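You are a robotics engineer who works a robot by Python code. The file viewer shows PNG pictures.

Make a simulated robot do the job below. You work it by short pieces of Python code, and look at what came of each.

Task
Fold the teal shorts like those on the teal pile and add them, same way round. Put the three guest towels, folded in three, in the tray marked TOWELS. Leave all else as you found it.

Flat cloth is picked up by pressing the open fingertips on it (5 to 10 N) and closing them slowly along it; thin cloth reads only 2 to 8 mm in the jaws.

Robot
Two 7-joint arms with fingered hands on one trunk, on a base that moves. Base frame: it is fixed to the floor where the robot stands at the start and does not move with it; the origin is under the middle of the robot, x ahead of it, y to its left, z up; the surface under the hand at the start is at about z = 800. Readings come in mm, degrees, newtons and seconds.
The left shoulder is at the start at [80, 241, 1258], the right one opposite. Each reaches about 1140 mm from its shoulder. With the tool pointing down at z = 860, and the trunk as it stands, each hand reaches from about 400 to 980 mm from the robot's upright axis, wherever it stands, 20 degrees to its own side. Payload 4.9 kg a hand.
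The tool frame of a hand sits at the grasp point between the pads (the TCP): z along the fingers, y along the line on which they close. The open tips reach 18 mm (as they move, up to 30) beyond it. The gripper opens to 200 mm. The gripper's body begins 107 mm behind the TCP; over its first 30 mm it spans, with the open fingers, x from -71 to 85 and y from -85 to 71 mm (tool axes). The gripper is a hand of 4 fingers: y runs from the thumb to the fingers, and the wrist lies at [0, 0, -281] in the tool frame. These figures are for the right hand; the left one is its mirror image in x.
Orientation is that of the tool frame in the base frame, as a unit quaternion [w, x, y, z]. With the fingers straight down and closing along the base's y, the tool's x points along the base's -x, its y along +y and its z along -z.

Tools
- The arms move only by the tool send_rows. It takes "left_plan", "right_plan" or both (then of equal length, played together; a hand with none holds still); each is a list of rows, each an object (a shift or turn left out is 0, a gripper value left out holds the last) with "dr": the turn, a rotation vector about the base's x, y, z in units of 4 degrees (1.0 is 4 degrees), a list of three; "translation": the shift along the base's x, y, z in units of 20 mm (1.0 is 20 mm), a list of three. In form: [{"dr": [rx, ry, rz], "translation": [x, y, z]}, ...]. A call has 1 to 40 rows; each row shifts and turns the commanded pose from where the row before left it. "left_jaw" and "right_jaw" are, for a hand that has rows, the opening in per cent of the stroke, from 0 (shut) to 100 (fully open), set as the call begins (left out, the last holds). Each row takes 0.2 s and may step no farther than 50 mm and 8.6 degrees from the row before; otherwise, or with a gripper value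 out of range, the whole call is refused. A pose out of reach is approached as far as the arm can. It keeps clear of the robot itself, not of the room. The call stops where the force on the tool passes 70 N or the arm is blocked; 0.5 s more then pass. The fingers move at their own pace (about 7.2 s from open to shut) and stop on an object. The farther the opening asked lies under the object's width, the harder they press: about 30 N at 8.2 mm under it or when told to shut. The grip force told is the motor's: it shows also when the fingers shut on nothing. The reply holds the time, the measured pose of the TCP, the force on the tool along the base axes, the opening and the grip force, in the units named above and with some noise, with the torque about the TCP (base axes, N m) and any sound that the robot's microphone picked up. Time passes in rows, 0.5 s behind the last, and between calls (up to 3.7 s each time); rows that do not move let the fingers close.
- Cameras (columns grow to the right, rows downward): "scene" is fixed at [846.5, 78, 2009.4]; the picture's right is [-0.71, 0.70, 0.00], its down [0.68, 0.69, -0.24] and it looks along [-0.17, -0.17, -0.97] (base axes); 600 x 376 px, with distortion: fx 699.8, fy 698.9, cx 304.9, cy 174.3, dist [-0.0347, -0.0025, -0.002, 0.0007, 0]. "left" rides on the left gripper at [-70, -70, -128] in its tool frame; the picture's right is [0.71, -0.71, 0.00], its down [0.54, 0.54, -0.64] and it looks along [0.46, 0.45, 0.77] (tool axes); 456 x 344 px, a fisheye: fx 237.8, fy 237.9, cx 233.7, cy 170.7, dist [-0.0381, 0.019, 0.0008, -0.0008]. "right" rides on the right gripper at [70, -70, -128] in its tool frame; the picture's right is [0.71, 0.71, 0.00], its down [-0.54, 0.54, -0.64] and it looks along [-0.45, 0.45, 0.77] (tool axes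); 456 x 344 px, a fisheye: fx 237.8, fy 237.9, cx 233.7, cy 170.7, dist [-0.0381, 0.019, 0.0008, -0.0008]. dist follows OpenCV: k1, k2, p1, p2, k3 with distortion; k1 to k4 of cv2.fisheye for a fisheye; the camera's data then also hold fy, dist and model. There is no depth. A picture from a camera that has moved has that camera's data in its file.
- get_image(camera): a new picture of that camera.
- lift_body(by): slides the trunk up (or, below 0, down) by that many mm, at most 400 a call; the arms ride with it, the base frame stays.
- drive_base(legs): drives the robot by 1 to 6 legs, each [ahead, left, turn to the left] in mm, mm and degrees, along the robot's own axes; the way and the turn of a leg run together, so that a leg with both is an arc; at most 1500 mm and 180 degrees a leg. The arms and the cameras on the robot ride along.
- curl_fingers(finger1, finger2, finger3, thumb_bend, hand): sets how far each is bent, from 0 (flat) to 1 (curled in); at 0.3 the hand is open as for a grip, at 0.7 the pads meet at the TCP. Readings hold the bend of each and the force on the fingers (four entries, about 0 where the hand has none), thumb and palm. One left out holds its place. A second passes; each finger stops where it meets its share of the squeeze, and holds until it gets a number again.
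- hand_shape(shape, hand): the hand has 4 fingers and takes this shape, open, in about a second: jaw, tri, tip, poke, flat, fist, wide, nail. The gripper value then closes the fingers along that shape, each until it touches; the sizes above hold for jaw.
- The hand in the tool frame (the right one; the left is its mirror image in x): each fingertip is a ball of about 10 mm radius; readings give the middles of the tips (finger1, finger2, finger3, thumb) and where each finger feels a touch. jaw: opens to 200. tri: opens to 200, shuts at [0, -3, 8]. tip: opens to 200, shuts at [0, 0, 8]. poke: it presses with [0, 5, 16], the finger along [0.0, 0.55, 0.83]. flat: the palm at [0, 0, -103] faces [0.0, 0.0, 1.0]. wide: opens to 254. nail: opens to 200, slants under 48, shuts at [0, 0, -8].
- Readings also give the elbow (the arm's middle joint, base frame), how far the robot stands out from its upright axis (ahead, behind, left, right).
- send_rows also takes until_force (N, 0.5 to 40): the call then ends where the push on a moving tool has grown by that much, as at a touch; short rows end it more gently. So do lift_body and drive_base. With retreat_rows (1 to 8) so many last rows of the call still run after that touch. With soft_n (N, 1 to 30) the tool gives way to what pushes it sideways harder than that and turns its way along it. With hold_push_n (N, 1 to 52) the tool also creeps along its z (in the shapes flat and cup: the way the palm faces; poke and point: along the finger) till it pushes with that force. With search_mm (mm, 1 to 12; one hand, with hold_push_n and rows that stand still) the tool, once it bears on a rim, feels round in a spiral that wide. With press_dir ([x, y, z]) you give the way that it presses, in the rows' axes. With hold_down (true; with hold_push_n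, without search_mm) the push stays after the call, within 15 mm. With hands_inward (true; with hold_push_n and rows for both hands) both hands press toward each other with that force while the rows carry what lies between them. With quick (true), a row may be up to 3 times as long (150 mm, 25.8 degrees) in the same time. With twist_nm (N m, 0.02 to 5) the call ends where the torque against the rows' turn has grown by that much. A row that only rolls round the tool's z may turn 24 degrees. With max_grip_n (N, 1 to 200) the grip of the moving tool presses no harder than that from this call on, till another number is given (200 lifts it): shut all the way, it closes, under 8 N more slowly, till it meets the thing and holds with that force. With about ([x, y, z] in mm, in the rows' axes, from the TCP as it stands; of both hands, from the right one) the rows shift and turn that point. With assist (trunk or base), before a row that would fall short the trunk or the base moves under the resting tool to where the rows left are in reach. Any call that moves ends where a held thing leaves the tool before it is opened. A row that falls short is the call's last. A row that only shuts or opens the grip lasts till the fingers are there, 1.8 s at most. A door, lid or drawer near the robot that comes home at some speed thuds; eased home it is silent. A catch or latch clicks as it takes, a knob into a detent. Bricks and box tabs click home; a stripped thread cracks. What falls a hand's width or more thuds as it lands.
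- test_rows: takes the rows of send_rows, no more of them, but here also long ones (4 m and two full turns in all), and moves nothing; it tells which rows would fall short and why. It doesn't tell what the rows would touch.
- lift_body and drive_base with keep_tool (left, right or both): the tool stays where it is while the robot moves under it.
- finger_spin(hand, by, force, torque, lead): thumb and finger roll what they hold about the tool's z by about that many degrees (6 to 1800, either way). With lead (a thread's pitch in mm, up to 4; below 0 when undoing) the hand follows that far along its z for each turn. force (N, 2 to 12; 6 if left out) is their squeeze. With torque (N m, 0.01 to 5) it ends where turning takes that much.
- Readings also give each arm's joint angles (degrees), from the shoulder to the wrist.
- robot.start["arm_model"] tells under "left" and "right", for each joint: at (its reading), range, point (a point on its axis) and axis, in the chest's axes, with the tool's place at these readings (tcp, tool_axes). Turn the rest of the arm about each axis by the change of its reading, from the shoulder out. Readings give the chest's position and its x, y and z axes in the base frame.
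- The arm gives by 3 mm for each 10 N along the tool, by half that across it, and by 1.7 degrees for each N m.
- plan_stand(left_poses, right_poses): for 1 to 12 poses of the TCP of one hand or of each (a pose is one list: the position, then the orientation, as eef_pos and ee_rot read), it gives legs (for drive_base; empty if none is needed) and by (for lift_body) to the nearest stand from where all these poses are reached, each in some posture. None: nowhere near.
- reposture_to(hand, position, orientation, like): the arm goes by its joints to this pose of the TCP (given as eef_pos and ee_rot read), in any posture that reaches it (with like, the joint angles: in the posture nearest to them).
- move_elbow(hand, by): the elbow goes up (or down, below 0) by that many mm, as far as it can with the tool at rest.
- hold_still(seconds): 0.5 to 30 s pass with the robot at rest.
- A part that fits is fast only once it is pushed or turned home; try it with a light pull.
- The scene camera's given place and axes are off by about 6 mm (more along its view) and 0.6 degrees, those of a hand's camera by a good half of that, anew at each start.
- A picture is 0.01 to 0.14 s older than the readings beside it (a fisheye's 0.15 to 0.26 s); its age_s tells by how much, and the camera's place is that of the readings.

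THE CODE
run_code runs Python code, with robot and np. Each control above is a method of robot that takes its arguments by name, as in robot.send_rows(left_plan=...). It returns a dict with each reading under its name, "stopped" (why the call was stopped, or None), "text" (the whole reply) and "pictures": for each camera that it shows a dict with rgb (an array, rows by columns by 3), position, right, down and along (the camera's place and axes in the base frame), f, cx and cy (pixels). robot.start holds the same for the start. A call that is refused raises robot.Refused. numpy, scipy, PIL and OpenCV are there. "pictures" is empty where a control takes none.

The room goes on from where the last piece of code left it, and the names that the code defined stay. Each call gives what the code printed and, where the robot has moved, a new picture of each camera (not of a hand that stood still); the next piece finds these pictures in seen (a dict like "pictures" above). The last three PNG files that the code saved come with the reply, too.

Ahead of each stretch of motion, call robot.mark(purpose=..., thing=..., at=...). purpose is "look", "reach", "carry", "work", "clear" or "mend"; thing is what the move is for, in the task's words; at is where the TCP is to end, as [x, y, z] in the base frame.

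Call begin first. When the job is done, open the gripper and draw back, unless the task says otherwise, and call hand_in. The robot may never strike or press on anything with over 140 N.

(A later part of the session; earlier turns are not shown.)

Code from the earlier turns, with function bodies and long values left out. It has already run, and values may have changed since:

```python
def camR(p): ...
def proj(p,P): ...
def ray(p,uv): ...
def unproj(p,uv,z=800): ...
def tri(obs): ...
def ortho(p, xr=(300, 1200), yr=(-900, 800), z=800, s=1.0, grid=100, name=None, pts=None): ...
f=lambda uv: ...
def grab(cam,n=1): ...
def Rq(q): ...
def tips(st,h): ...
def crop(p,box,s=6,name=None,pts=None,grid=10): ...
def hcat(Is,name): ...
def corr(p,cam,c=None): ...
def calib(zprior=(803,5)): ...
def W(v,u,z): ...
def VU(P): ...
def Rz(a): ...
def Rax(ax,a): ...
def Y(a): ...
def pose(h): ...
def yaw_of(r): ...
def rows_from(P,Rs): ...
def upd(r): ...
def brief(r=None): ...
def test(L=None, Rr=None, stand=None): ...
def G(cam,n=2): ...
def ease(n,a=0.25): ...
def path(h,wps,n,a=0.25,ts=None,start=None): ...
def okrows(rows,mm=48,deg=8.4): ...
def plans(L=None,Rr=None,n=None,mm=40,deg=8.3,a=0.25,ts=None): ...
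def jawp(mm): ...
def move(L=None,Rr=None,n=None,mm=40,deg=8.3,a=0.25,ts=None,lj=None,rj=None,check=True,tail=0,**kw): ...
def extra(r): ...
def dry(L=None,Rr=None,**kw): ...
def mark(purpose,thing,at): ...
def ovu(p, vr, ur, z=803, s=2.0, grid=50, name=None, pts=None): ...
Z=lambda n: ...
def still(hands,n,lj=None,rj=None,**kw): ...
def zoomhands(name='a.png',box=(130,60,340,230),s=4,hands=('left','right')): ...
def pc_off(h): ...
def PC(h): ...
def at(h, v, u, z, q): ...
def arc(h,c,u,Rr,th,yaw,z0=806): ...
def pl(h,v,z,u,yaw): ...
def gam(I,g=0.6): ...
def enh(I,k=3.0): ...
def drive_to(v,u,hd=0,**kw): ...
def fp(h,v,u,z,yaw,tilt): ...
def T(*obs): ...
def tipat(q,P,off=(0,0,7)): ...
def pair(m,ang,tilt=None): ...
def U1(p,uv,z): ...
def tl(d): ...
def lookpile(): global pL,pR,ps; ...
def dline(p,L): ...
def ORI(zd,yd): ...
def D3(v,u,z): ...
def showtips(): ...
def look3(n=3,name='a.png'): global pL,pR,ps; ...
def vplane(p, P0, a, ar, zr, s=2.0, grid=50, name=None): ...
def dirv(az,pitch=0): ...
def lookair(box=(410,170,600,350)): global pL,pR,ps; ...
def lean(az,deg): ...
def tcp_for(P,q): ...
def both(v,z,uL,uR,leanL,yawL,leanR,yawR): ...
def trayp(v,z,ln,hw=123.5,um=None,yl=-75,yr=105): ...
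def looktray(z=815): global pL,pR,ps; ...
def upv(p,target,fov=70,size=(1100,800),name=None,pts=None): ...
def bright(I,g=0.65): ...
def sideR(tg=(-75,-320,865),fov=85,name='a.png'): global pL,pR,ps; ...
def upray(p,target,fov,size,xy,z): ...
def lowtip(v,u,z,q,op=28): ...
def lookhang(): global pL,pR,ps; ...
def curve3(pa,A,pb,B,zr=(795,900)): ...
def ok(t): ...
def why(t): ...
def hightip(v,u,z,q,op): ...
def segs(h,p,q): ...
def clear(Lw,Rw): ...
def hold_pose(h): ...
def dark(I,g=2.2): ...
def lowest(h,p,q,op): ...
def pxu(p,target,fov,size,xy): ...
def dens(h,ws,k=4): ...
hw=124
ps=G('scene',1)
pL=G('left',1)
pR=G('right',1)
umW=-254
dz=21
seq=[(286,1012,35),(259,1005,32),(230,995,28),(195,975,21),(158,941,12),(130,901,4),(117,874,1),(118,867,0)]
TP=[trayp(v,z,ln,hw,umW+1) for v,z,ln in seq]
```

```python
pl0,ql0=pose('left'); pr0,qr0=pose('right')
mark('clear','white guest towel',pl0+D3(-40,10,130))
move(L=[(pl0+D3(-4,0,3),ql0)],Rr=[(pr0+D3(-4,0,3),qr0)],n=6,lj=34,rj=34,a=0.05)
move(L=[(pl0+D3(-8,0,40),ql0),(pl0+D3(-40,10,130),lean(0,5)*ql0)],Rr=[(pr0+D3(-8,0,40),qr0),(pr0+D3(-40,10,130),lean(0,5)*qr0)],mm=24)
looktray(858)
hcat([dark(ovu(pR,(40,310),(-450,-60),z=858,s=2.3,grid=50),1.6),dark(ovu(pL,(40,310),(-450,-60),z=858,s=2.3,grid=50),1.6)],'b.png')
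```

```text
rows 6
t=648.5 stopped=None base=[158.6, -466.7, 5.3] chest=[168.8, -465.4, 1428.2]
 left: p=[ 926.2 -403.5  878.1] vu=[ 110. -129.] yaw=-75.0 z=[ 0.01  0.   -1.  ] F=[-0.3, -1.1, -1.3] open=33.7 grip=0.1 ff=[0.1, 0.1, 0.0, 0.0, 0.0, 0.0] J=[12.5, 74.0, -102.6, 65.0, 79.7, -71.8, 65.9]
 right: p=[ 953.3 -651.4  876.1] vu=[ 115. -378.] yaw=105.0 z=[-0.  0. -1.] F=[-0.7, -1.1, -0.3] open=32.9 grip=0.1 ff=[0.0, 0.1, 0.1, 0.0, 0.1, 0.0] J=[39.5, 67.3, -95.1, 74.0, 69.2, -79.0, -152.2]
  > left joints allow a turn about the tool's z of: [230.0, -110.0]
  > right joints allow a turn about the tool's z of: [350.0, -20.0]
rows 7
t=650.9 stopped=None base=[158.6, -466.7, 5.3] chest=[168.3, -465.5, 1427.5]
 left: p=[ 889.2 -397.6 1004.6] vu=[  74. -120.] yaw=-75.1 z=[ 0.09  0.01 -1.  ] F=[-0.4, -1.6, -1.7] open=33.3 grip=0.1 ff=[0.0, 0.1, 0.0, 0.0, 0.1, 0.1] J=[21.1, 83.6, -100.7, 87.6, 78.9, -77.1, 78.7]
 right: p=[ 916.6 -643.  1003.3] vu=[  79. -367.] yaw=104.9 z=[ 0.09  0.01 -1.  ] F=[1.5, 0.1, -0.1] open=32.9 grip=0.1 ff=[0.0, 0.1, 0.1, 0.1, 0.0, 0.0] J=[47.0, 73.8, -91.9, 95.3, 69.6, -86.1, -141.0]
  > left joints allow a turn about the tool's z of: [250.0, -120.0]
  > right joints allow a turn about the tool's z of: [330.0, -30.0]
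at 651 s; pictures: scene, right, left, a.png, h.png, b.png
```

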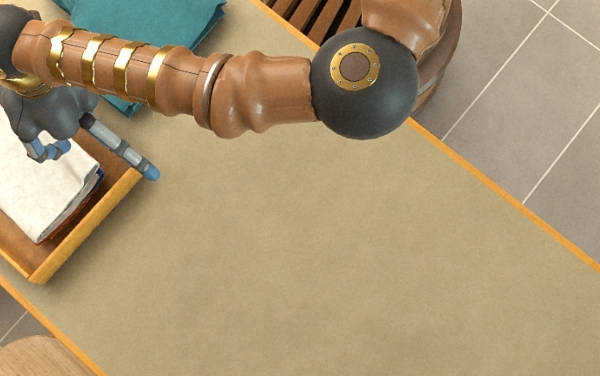

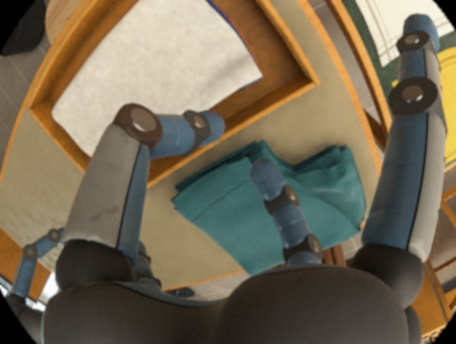

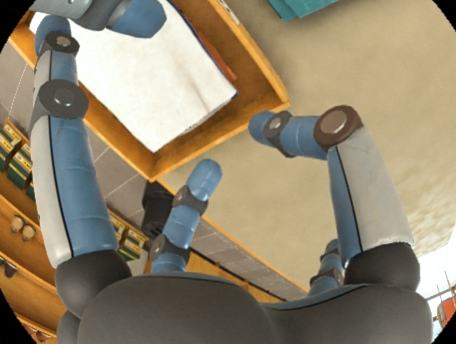

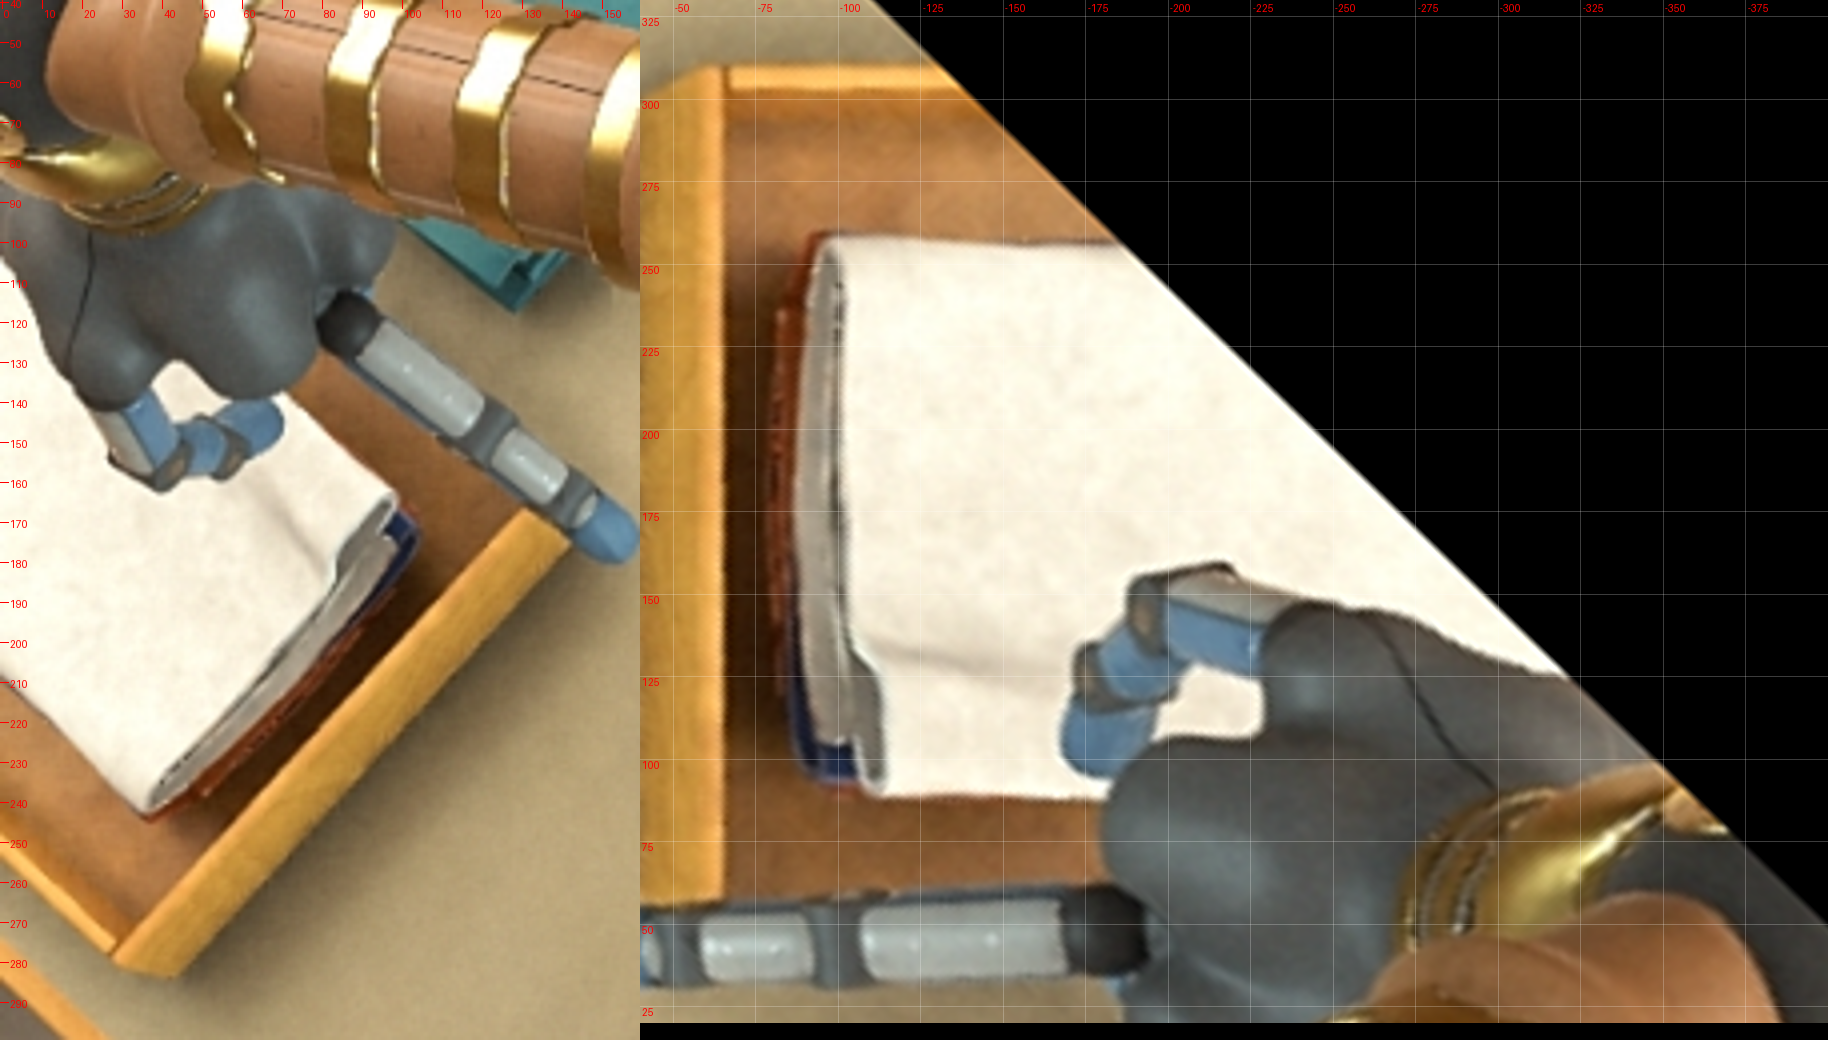

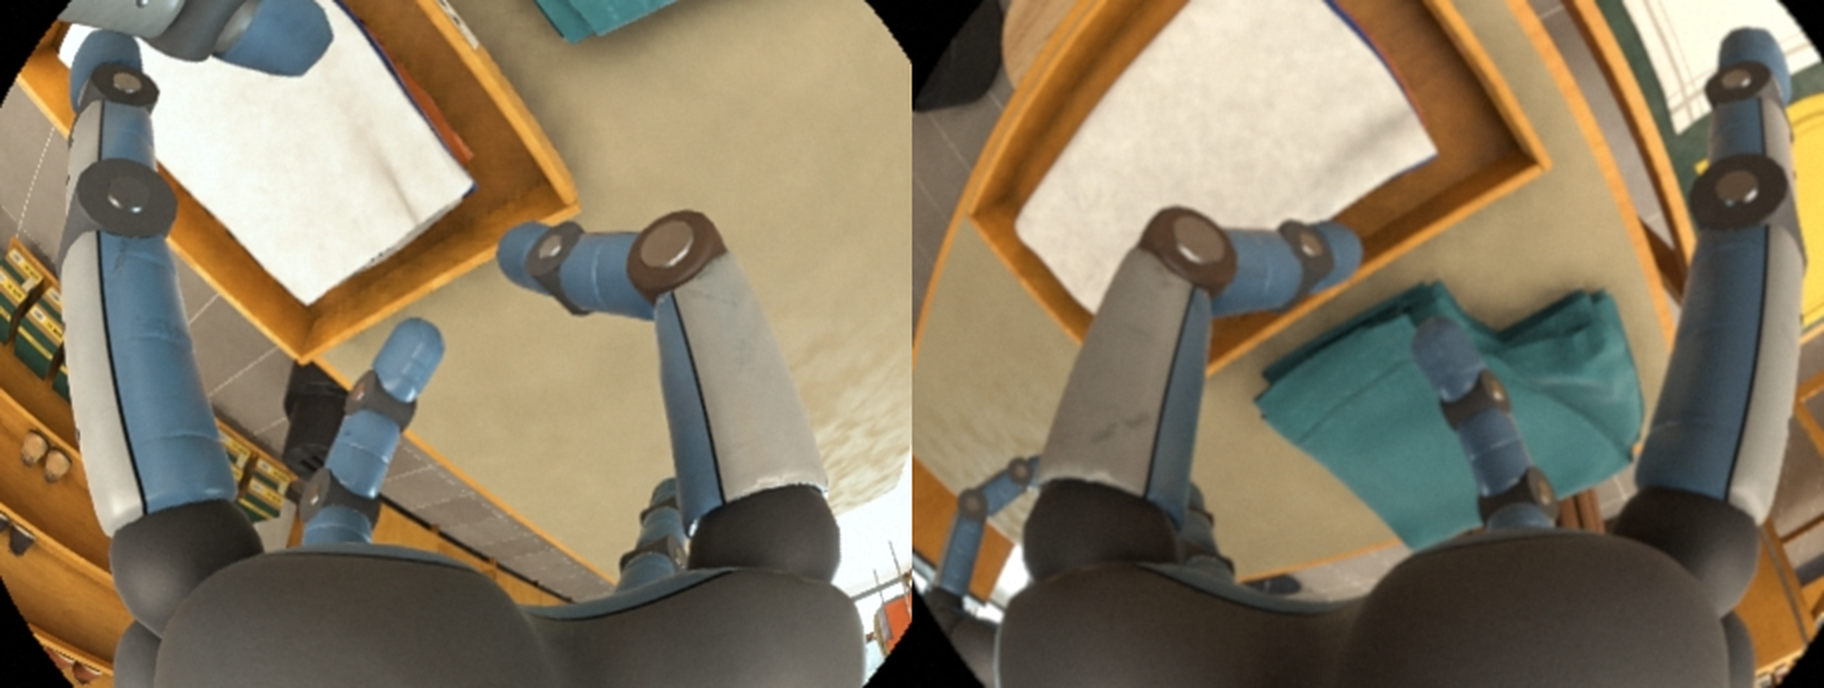

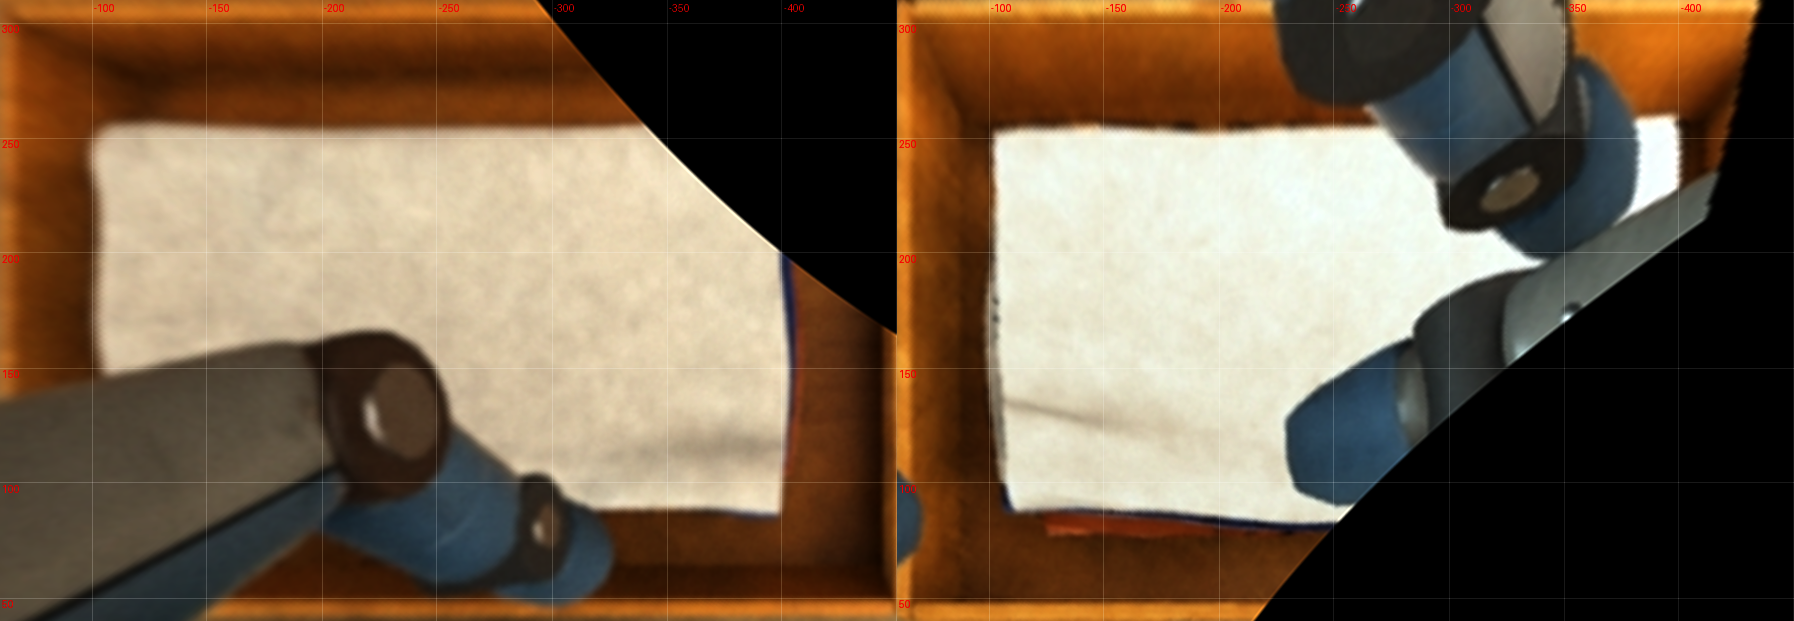

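```python
ps=G('scene',4); pL=G('left',4); pR=G('right',4)
hcat([dark(crop(ps,(55,140,125,215),12,grid=5),1.8),dark(crop(pL,(185,65,255,135),12,grid=5),2.2)],'a.png')
dark(upv(pR,W(110,-370,860),45,(1100,800)),1.5).save('b.png')
```

```text
at 651 s; pictures: a.png, b.png
```

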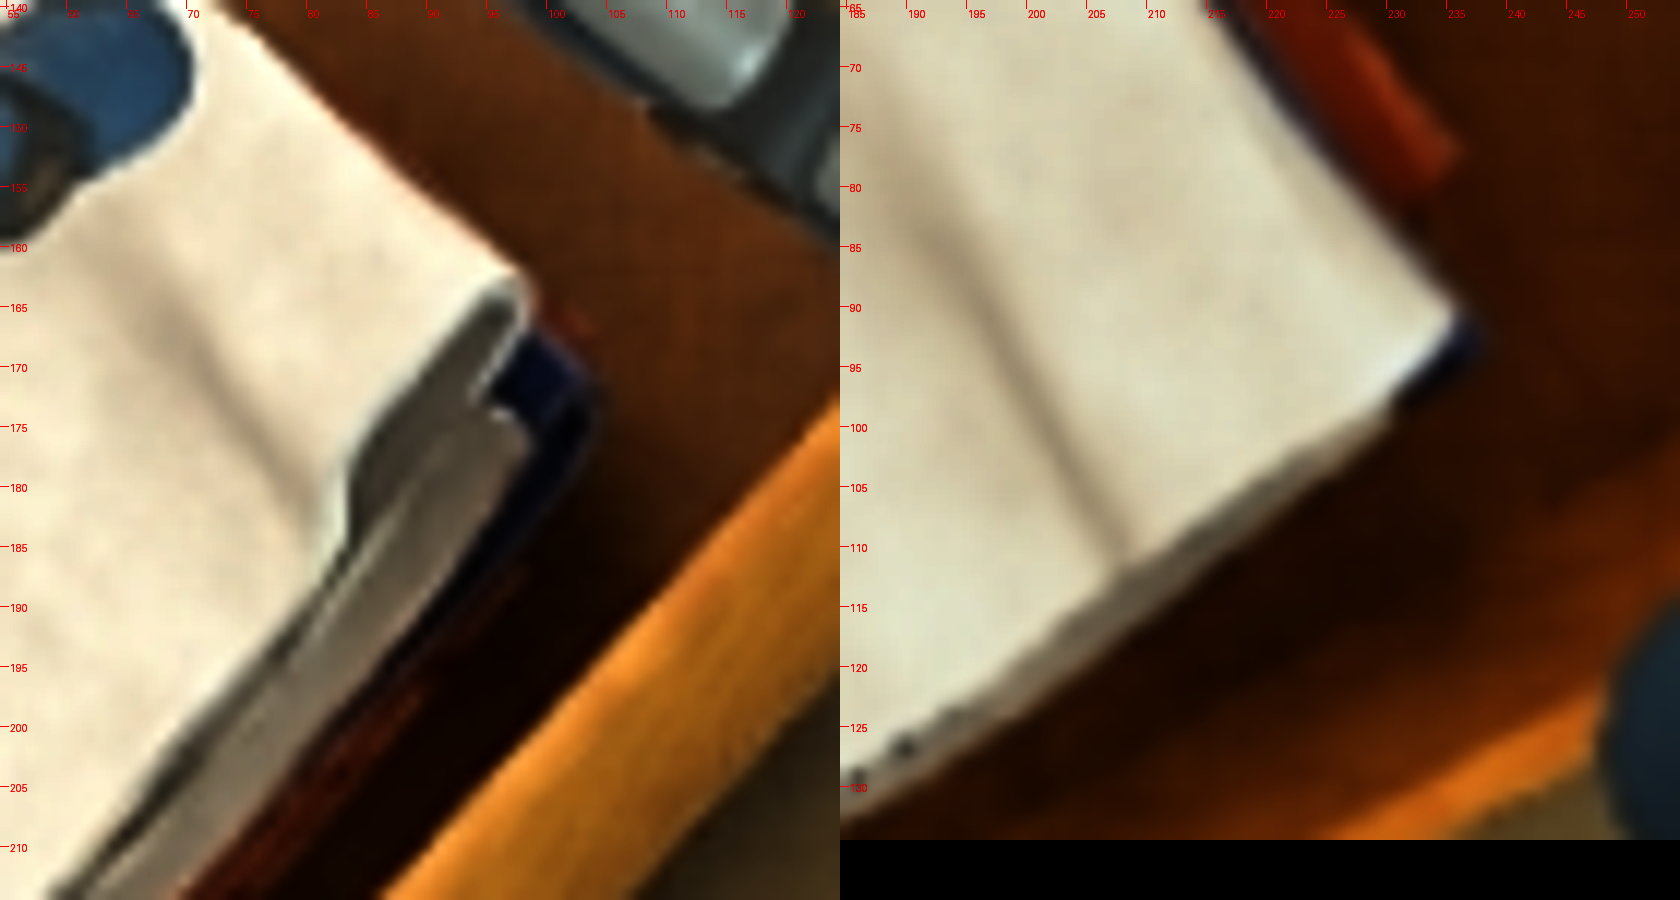

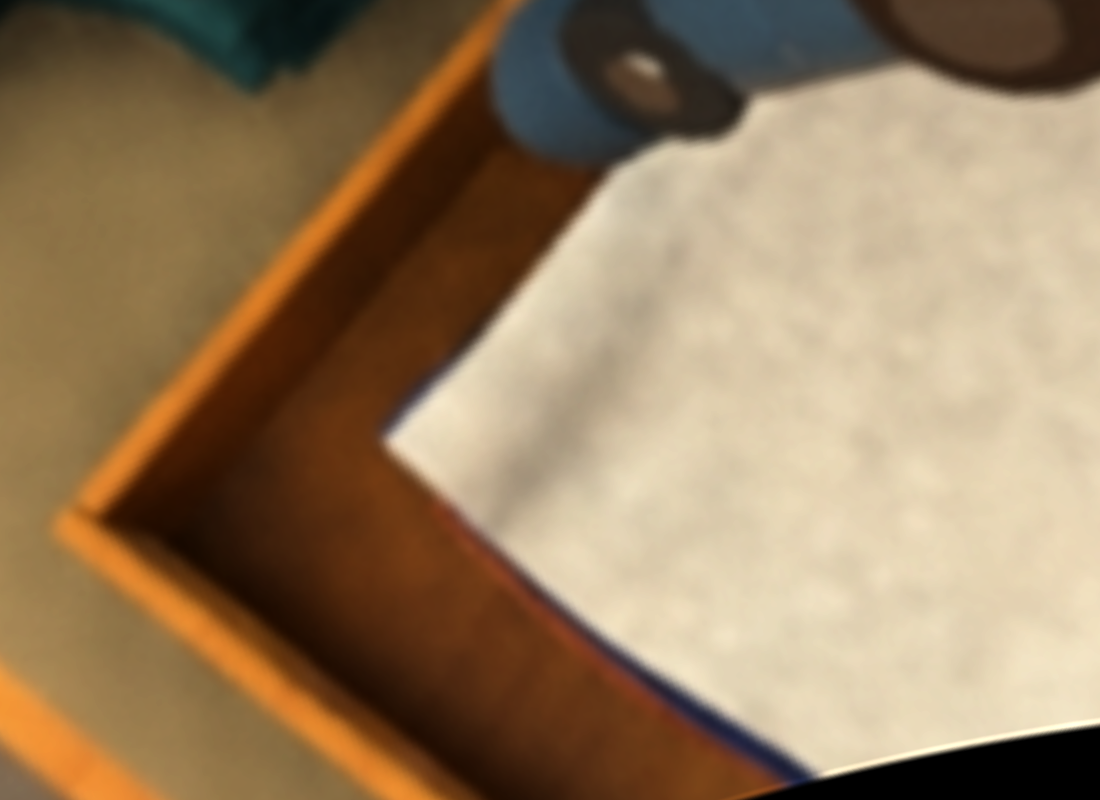

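```python
T((ps,(97,162.3)),(pL,(235.5,90.5)))
T((ps,(83,179)),(pL,(212.5,110)))
T((ps,(81.5,187)),(pL,(206,113.5)))
T((ps,(98.3,176)),(pL,(230,99.5)))
T((ps,(36,242)),(pL,(155,152.5)))
```

```text
[  89. -113.] 859.8 [1.1, 1.1]
[ 126. -108.] 865.6 [0.5, 0.5]
[ 139. -105.] 856.2 [1.0, 1.0]
[ 106. -101.] 844.4 [0.1, 0.1]
[256. -98.] 852.2 [1.1, 1.1]
at 651 s; pictures: none, as the robot has not moved
```

```python
tL=(W(-140,110,1170),lean(0,8)*Y(-85)); tR=(W(-110,-370,1170),lean(0,8)*Y(95))
mark('clear','guest towels',tL[0])
move(L=[(W(0,-30,1090),lean(0,6)*Y(-79)),tL],Rr=[(W(5,-370,1090),lean(0,6)*Y(101)),tR],n=18,lj=100,rj=100,tail=0)
look3(3)
hcat([ovu(pR,(-340,340),(-520,-20),z=845,s=1.6,grid=50),ovu(ps,(-340,340),(-520,-20),z=845,s=1.6,grid=50)],'a.png')
```

```text
rows 18
t=655.7 stopped=None base=[158.6, -466.7, 5.3] chest=[166.0, -464.2, 1427.1]
 left: p=[ 656.5 -188.2 1170. ] vu=[-139.  110.] yaw=-84.5 z=[ 0.14  0.01 -0.99] F=[1.1, -2.6, -1.7] open=98.8 grip=0.1 ff=[0.0, 0.1, 0.0, 0.0, 0.1, 0.0] J=[62.7, 97.7, -90.1, 136.8, 87.3, -82.0, 75.2]
 right: p=[ 728.7 -663.5 1170.3] vu=[-110. -370.] yaw=95.2 z=[ 0.14  0.01 -0.99] F=[0.1, -0.5, -0.9] open=98.0 grip=0.1 ff=[0.0, 0.0, 0.1, 0.0, 0.0, 0.0] J=[62.3, 84.6, -83.5, 132.3, 82.5, -95.7, -111.3]
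  > left joints allow a turn about the tool's z of: [240.0, -100.0]
  > right joints allow a turn about the tool's z of: [280.0, -60.0]
at 656 s; pictures: scene, right, left, s.png, h.png, a.png
```

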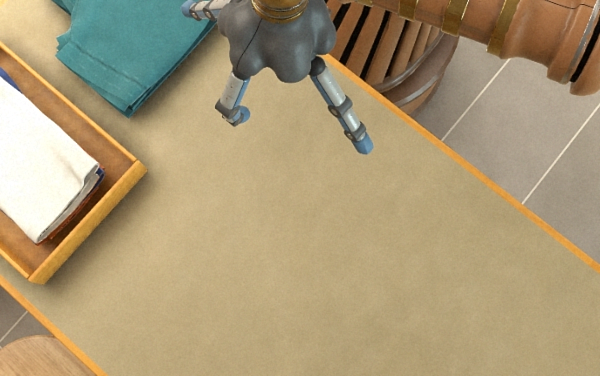

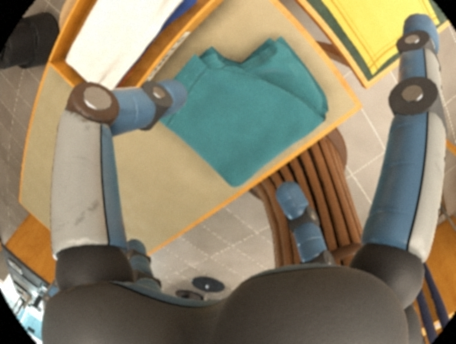

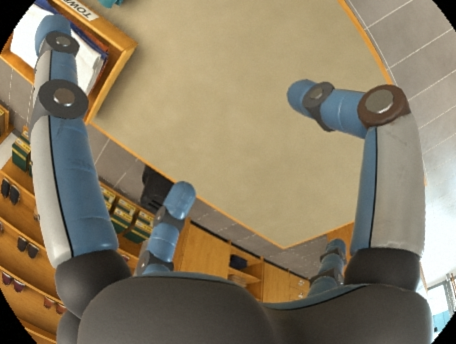

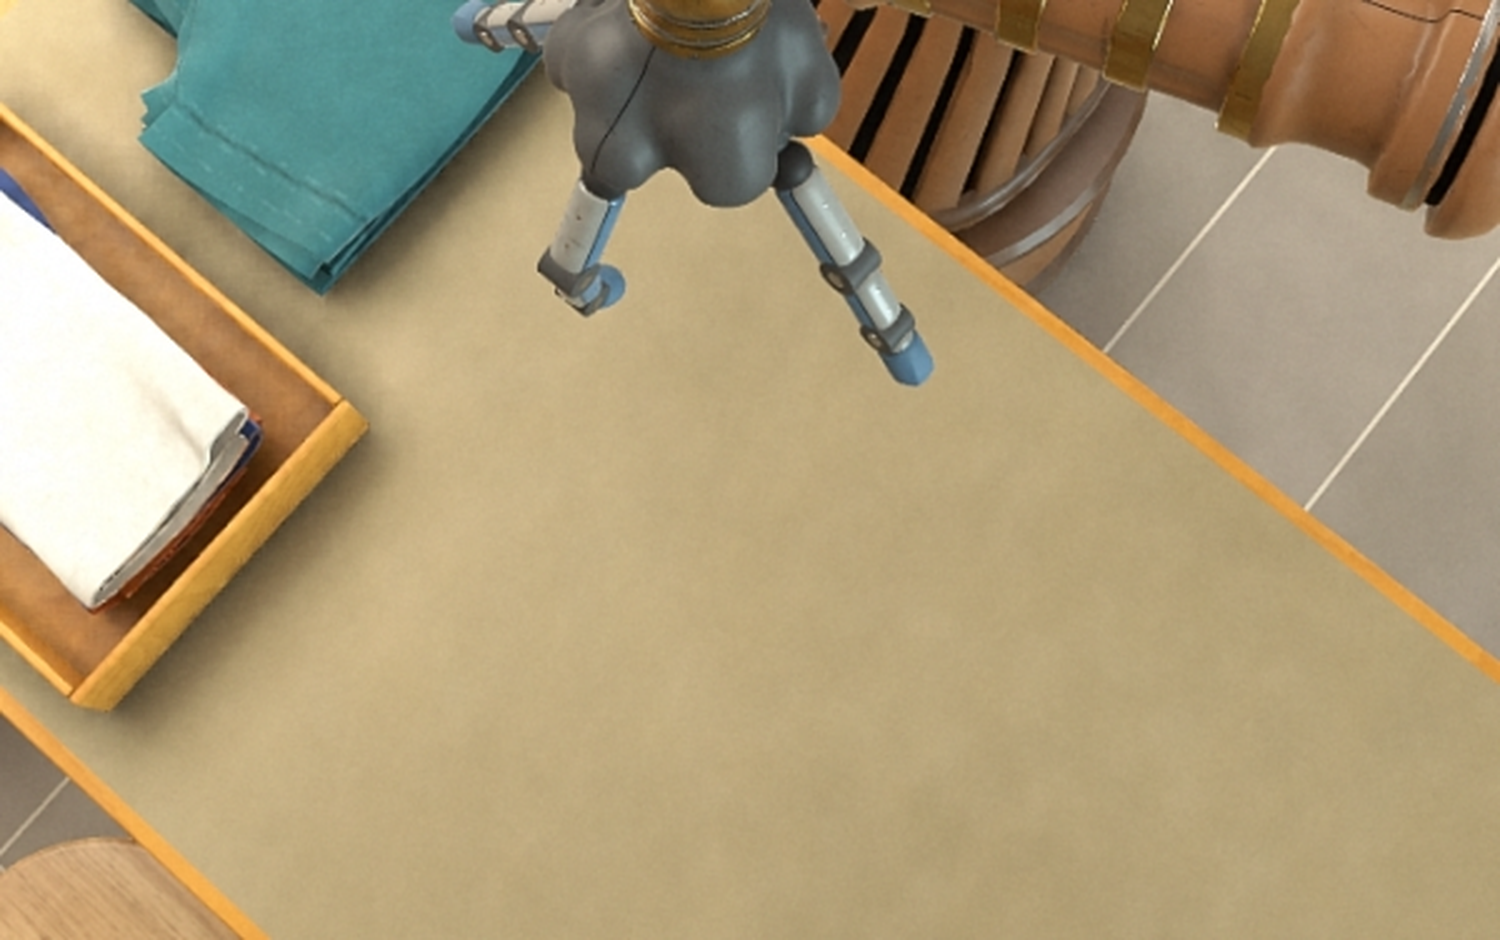

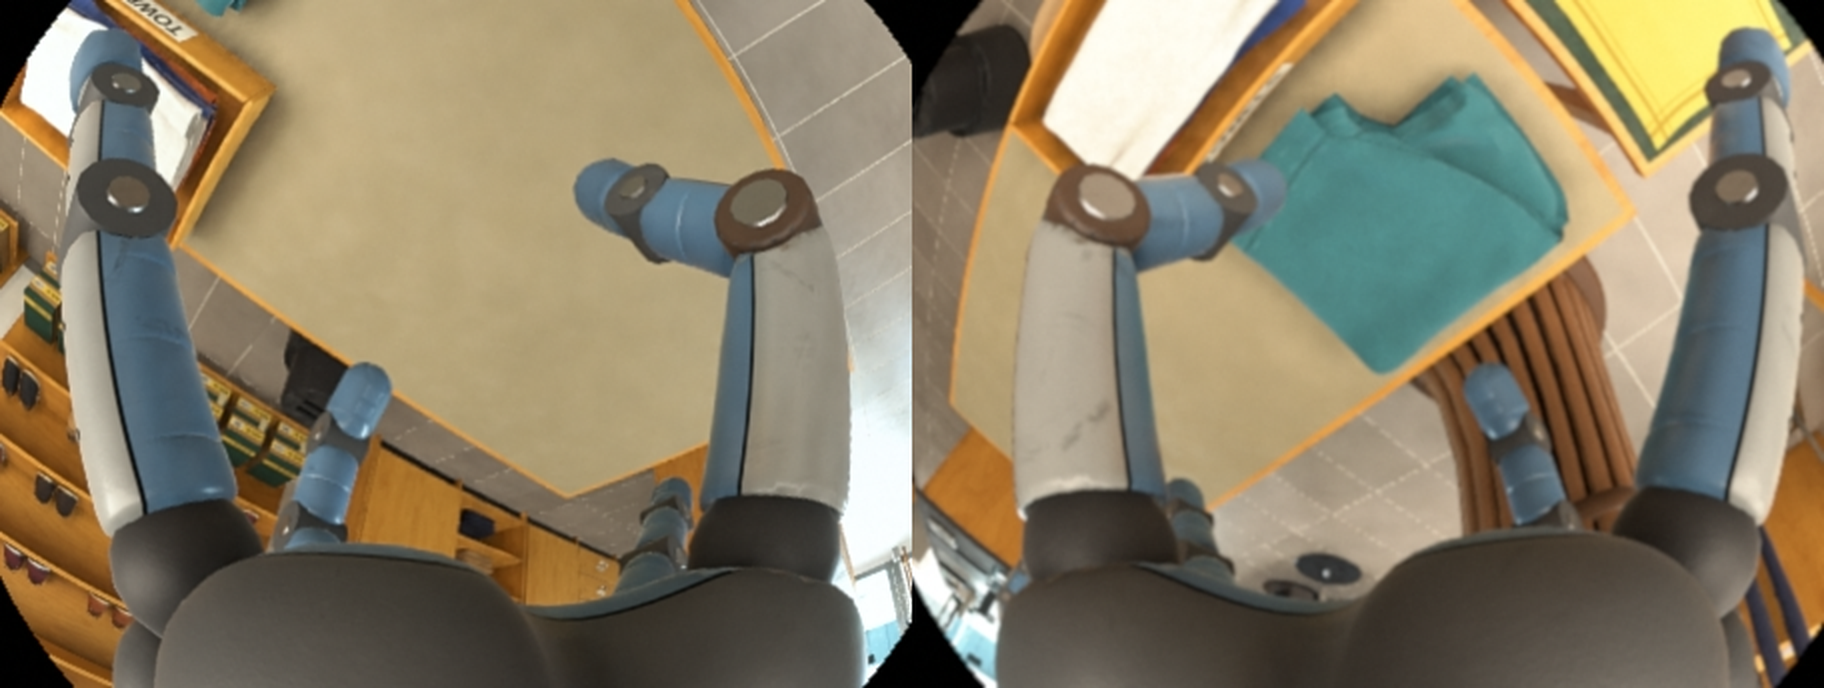

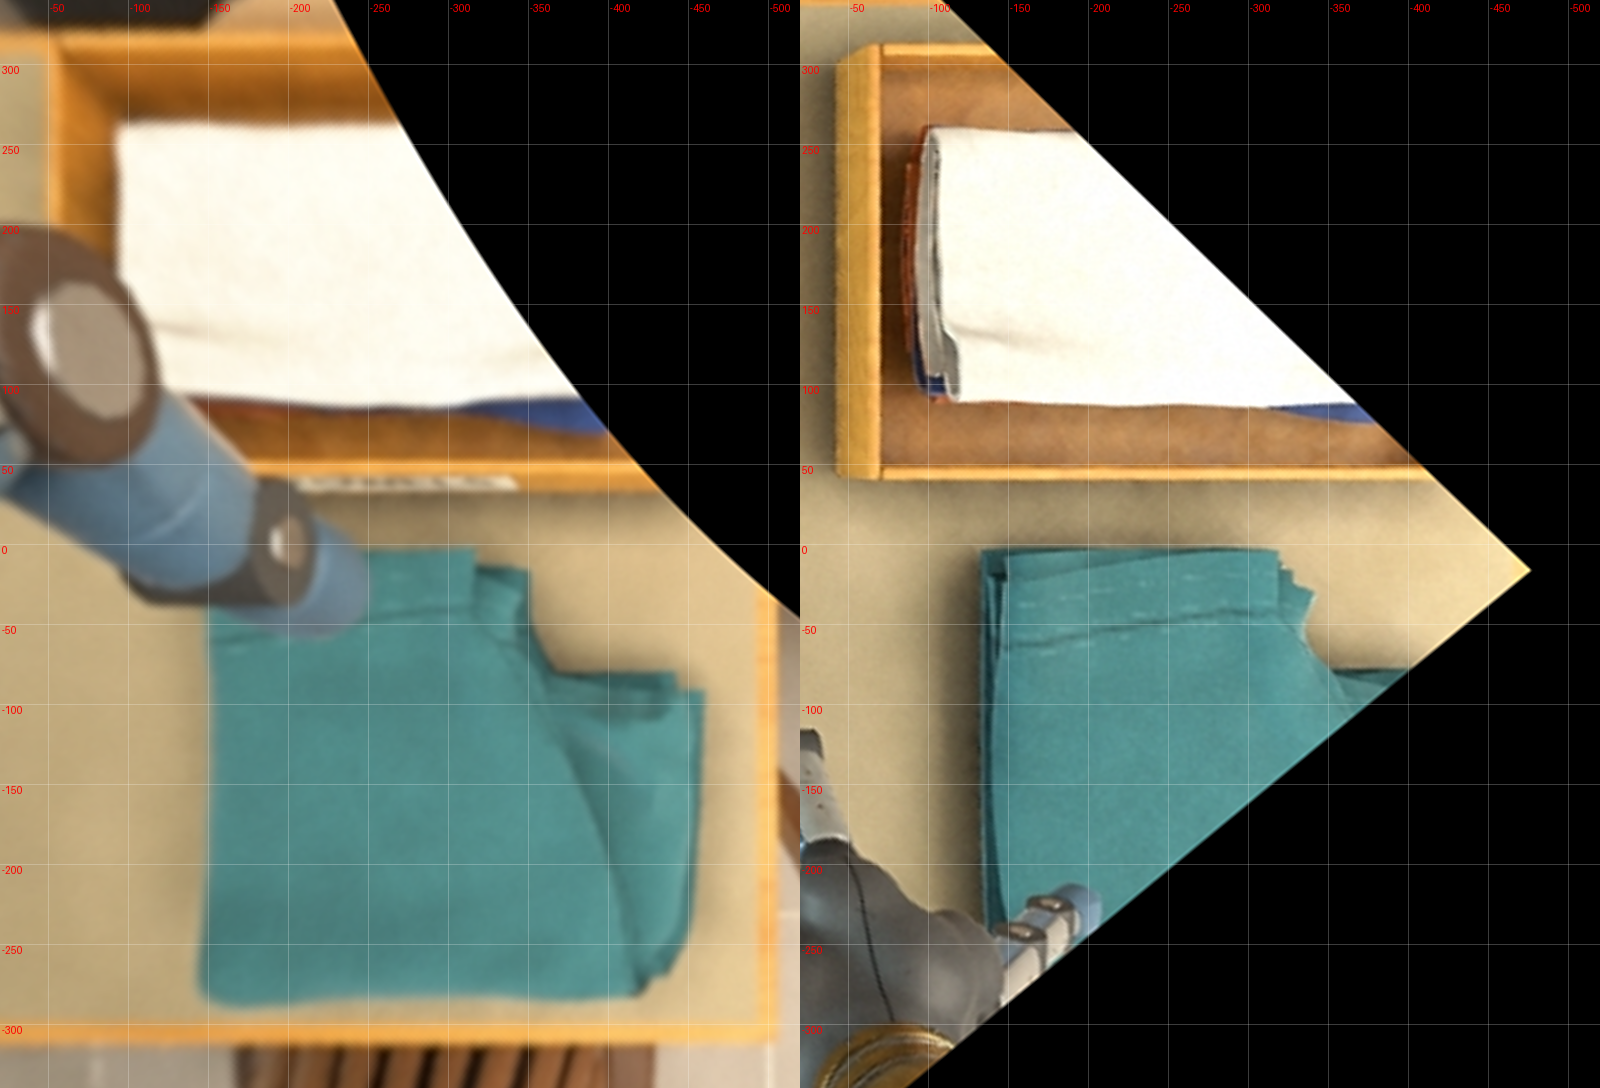

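Request:
hand_in()

```text
Handed in.
```

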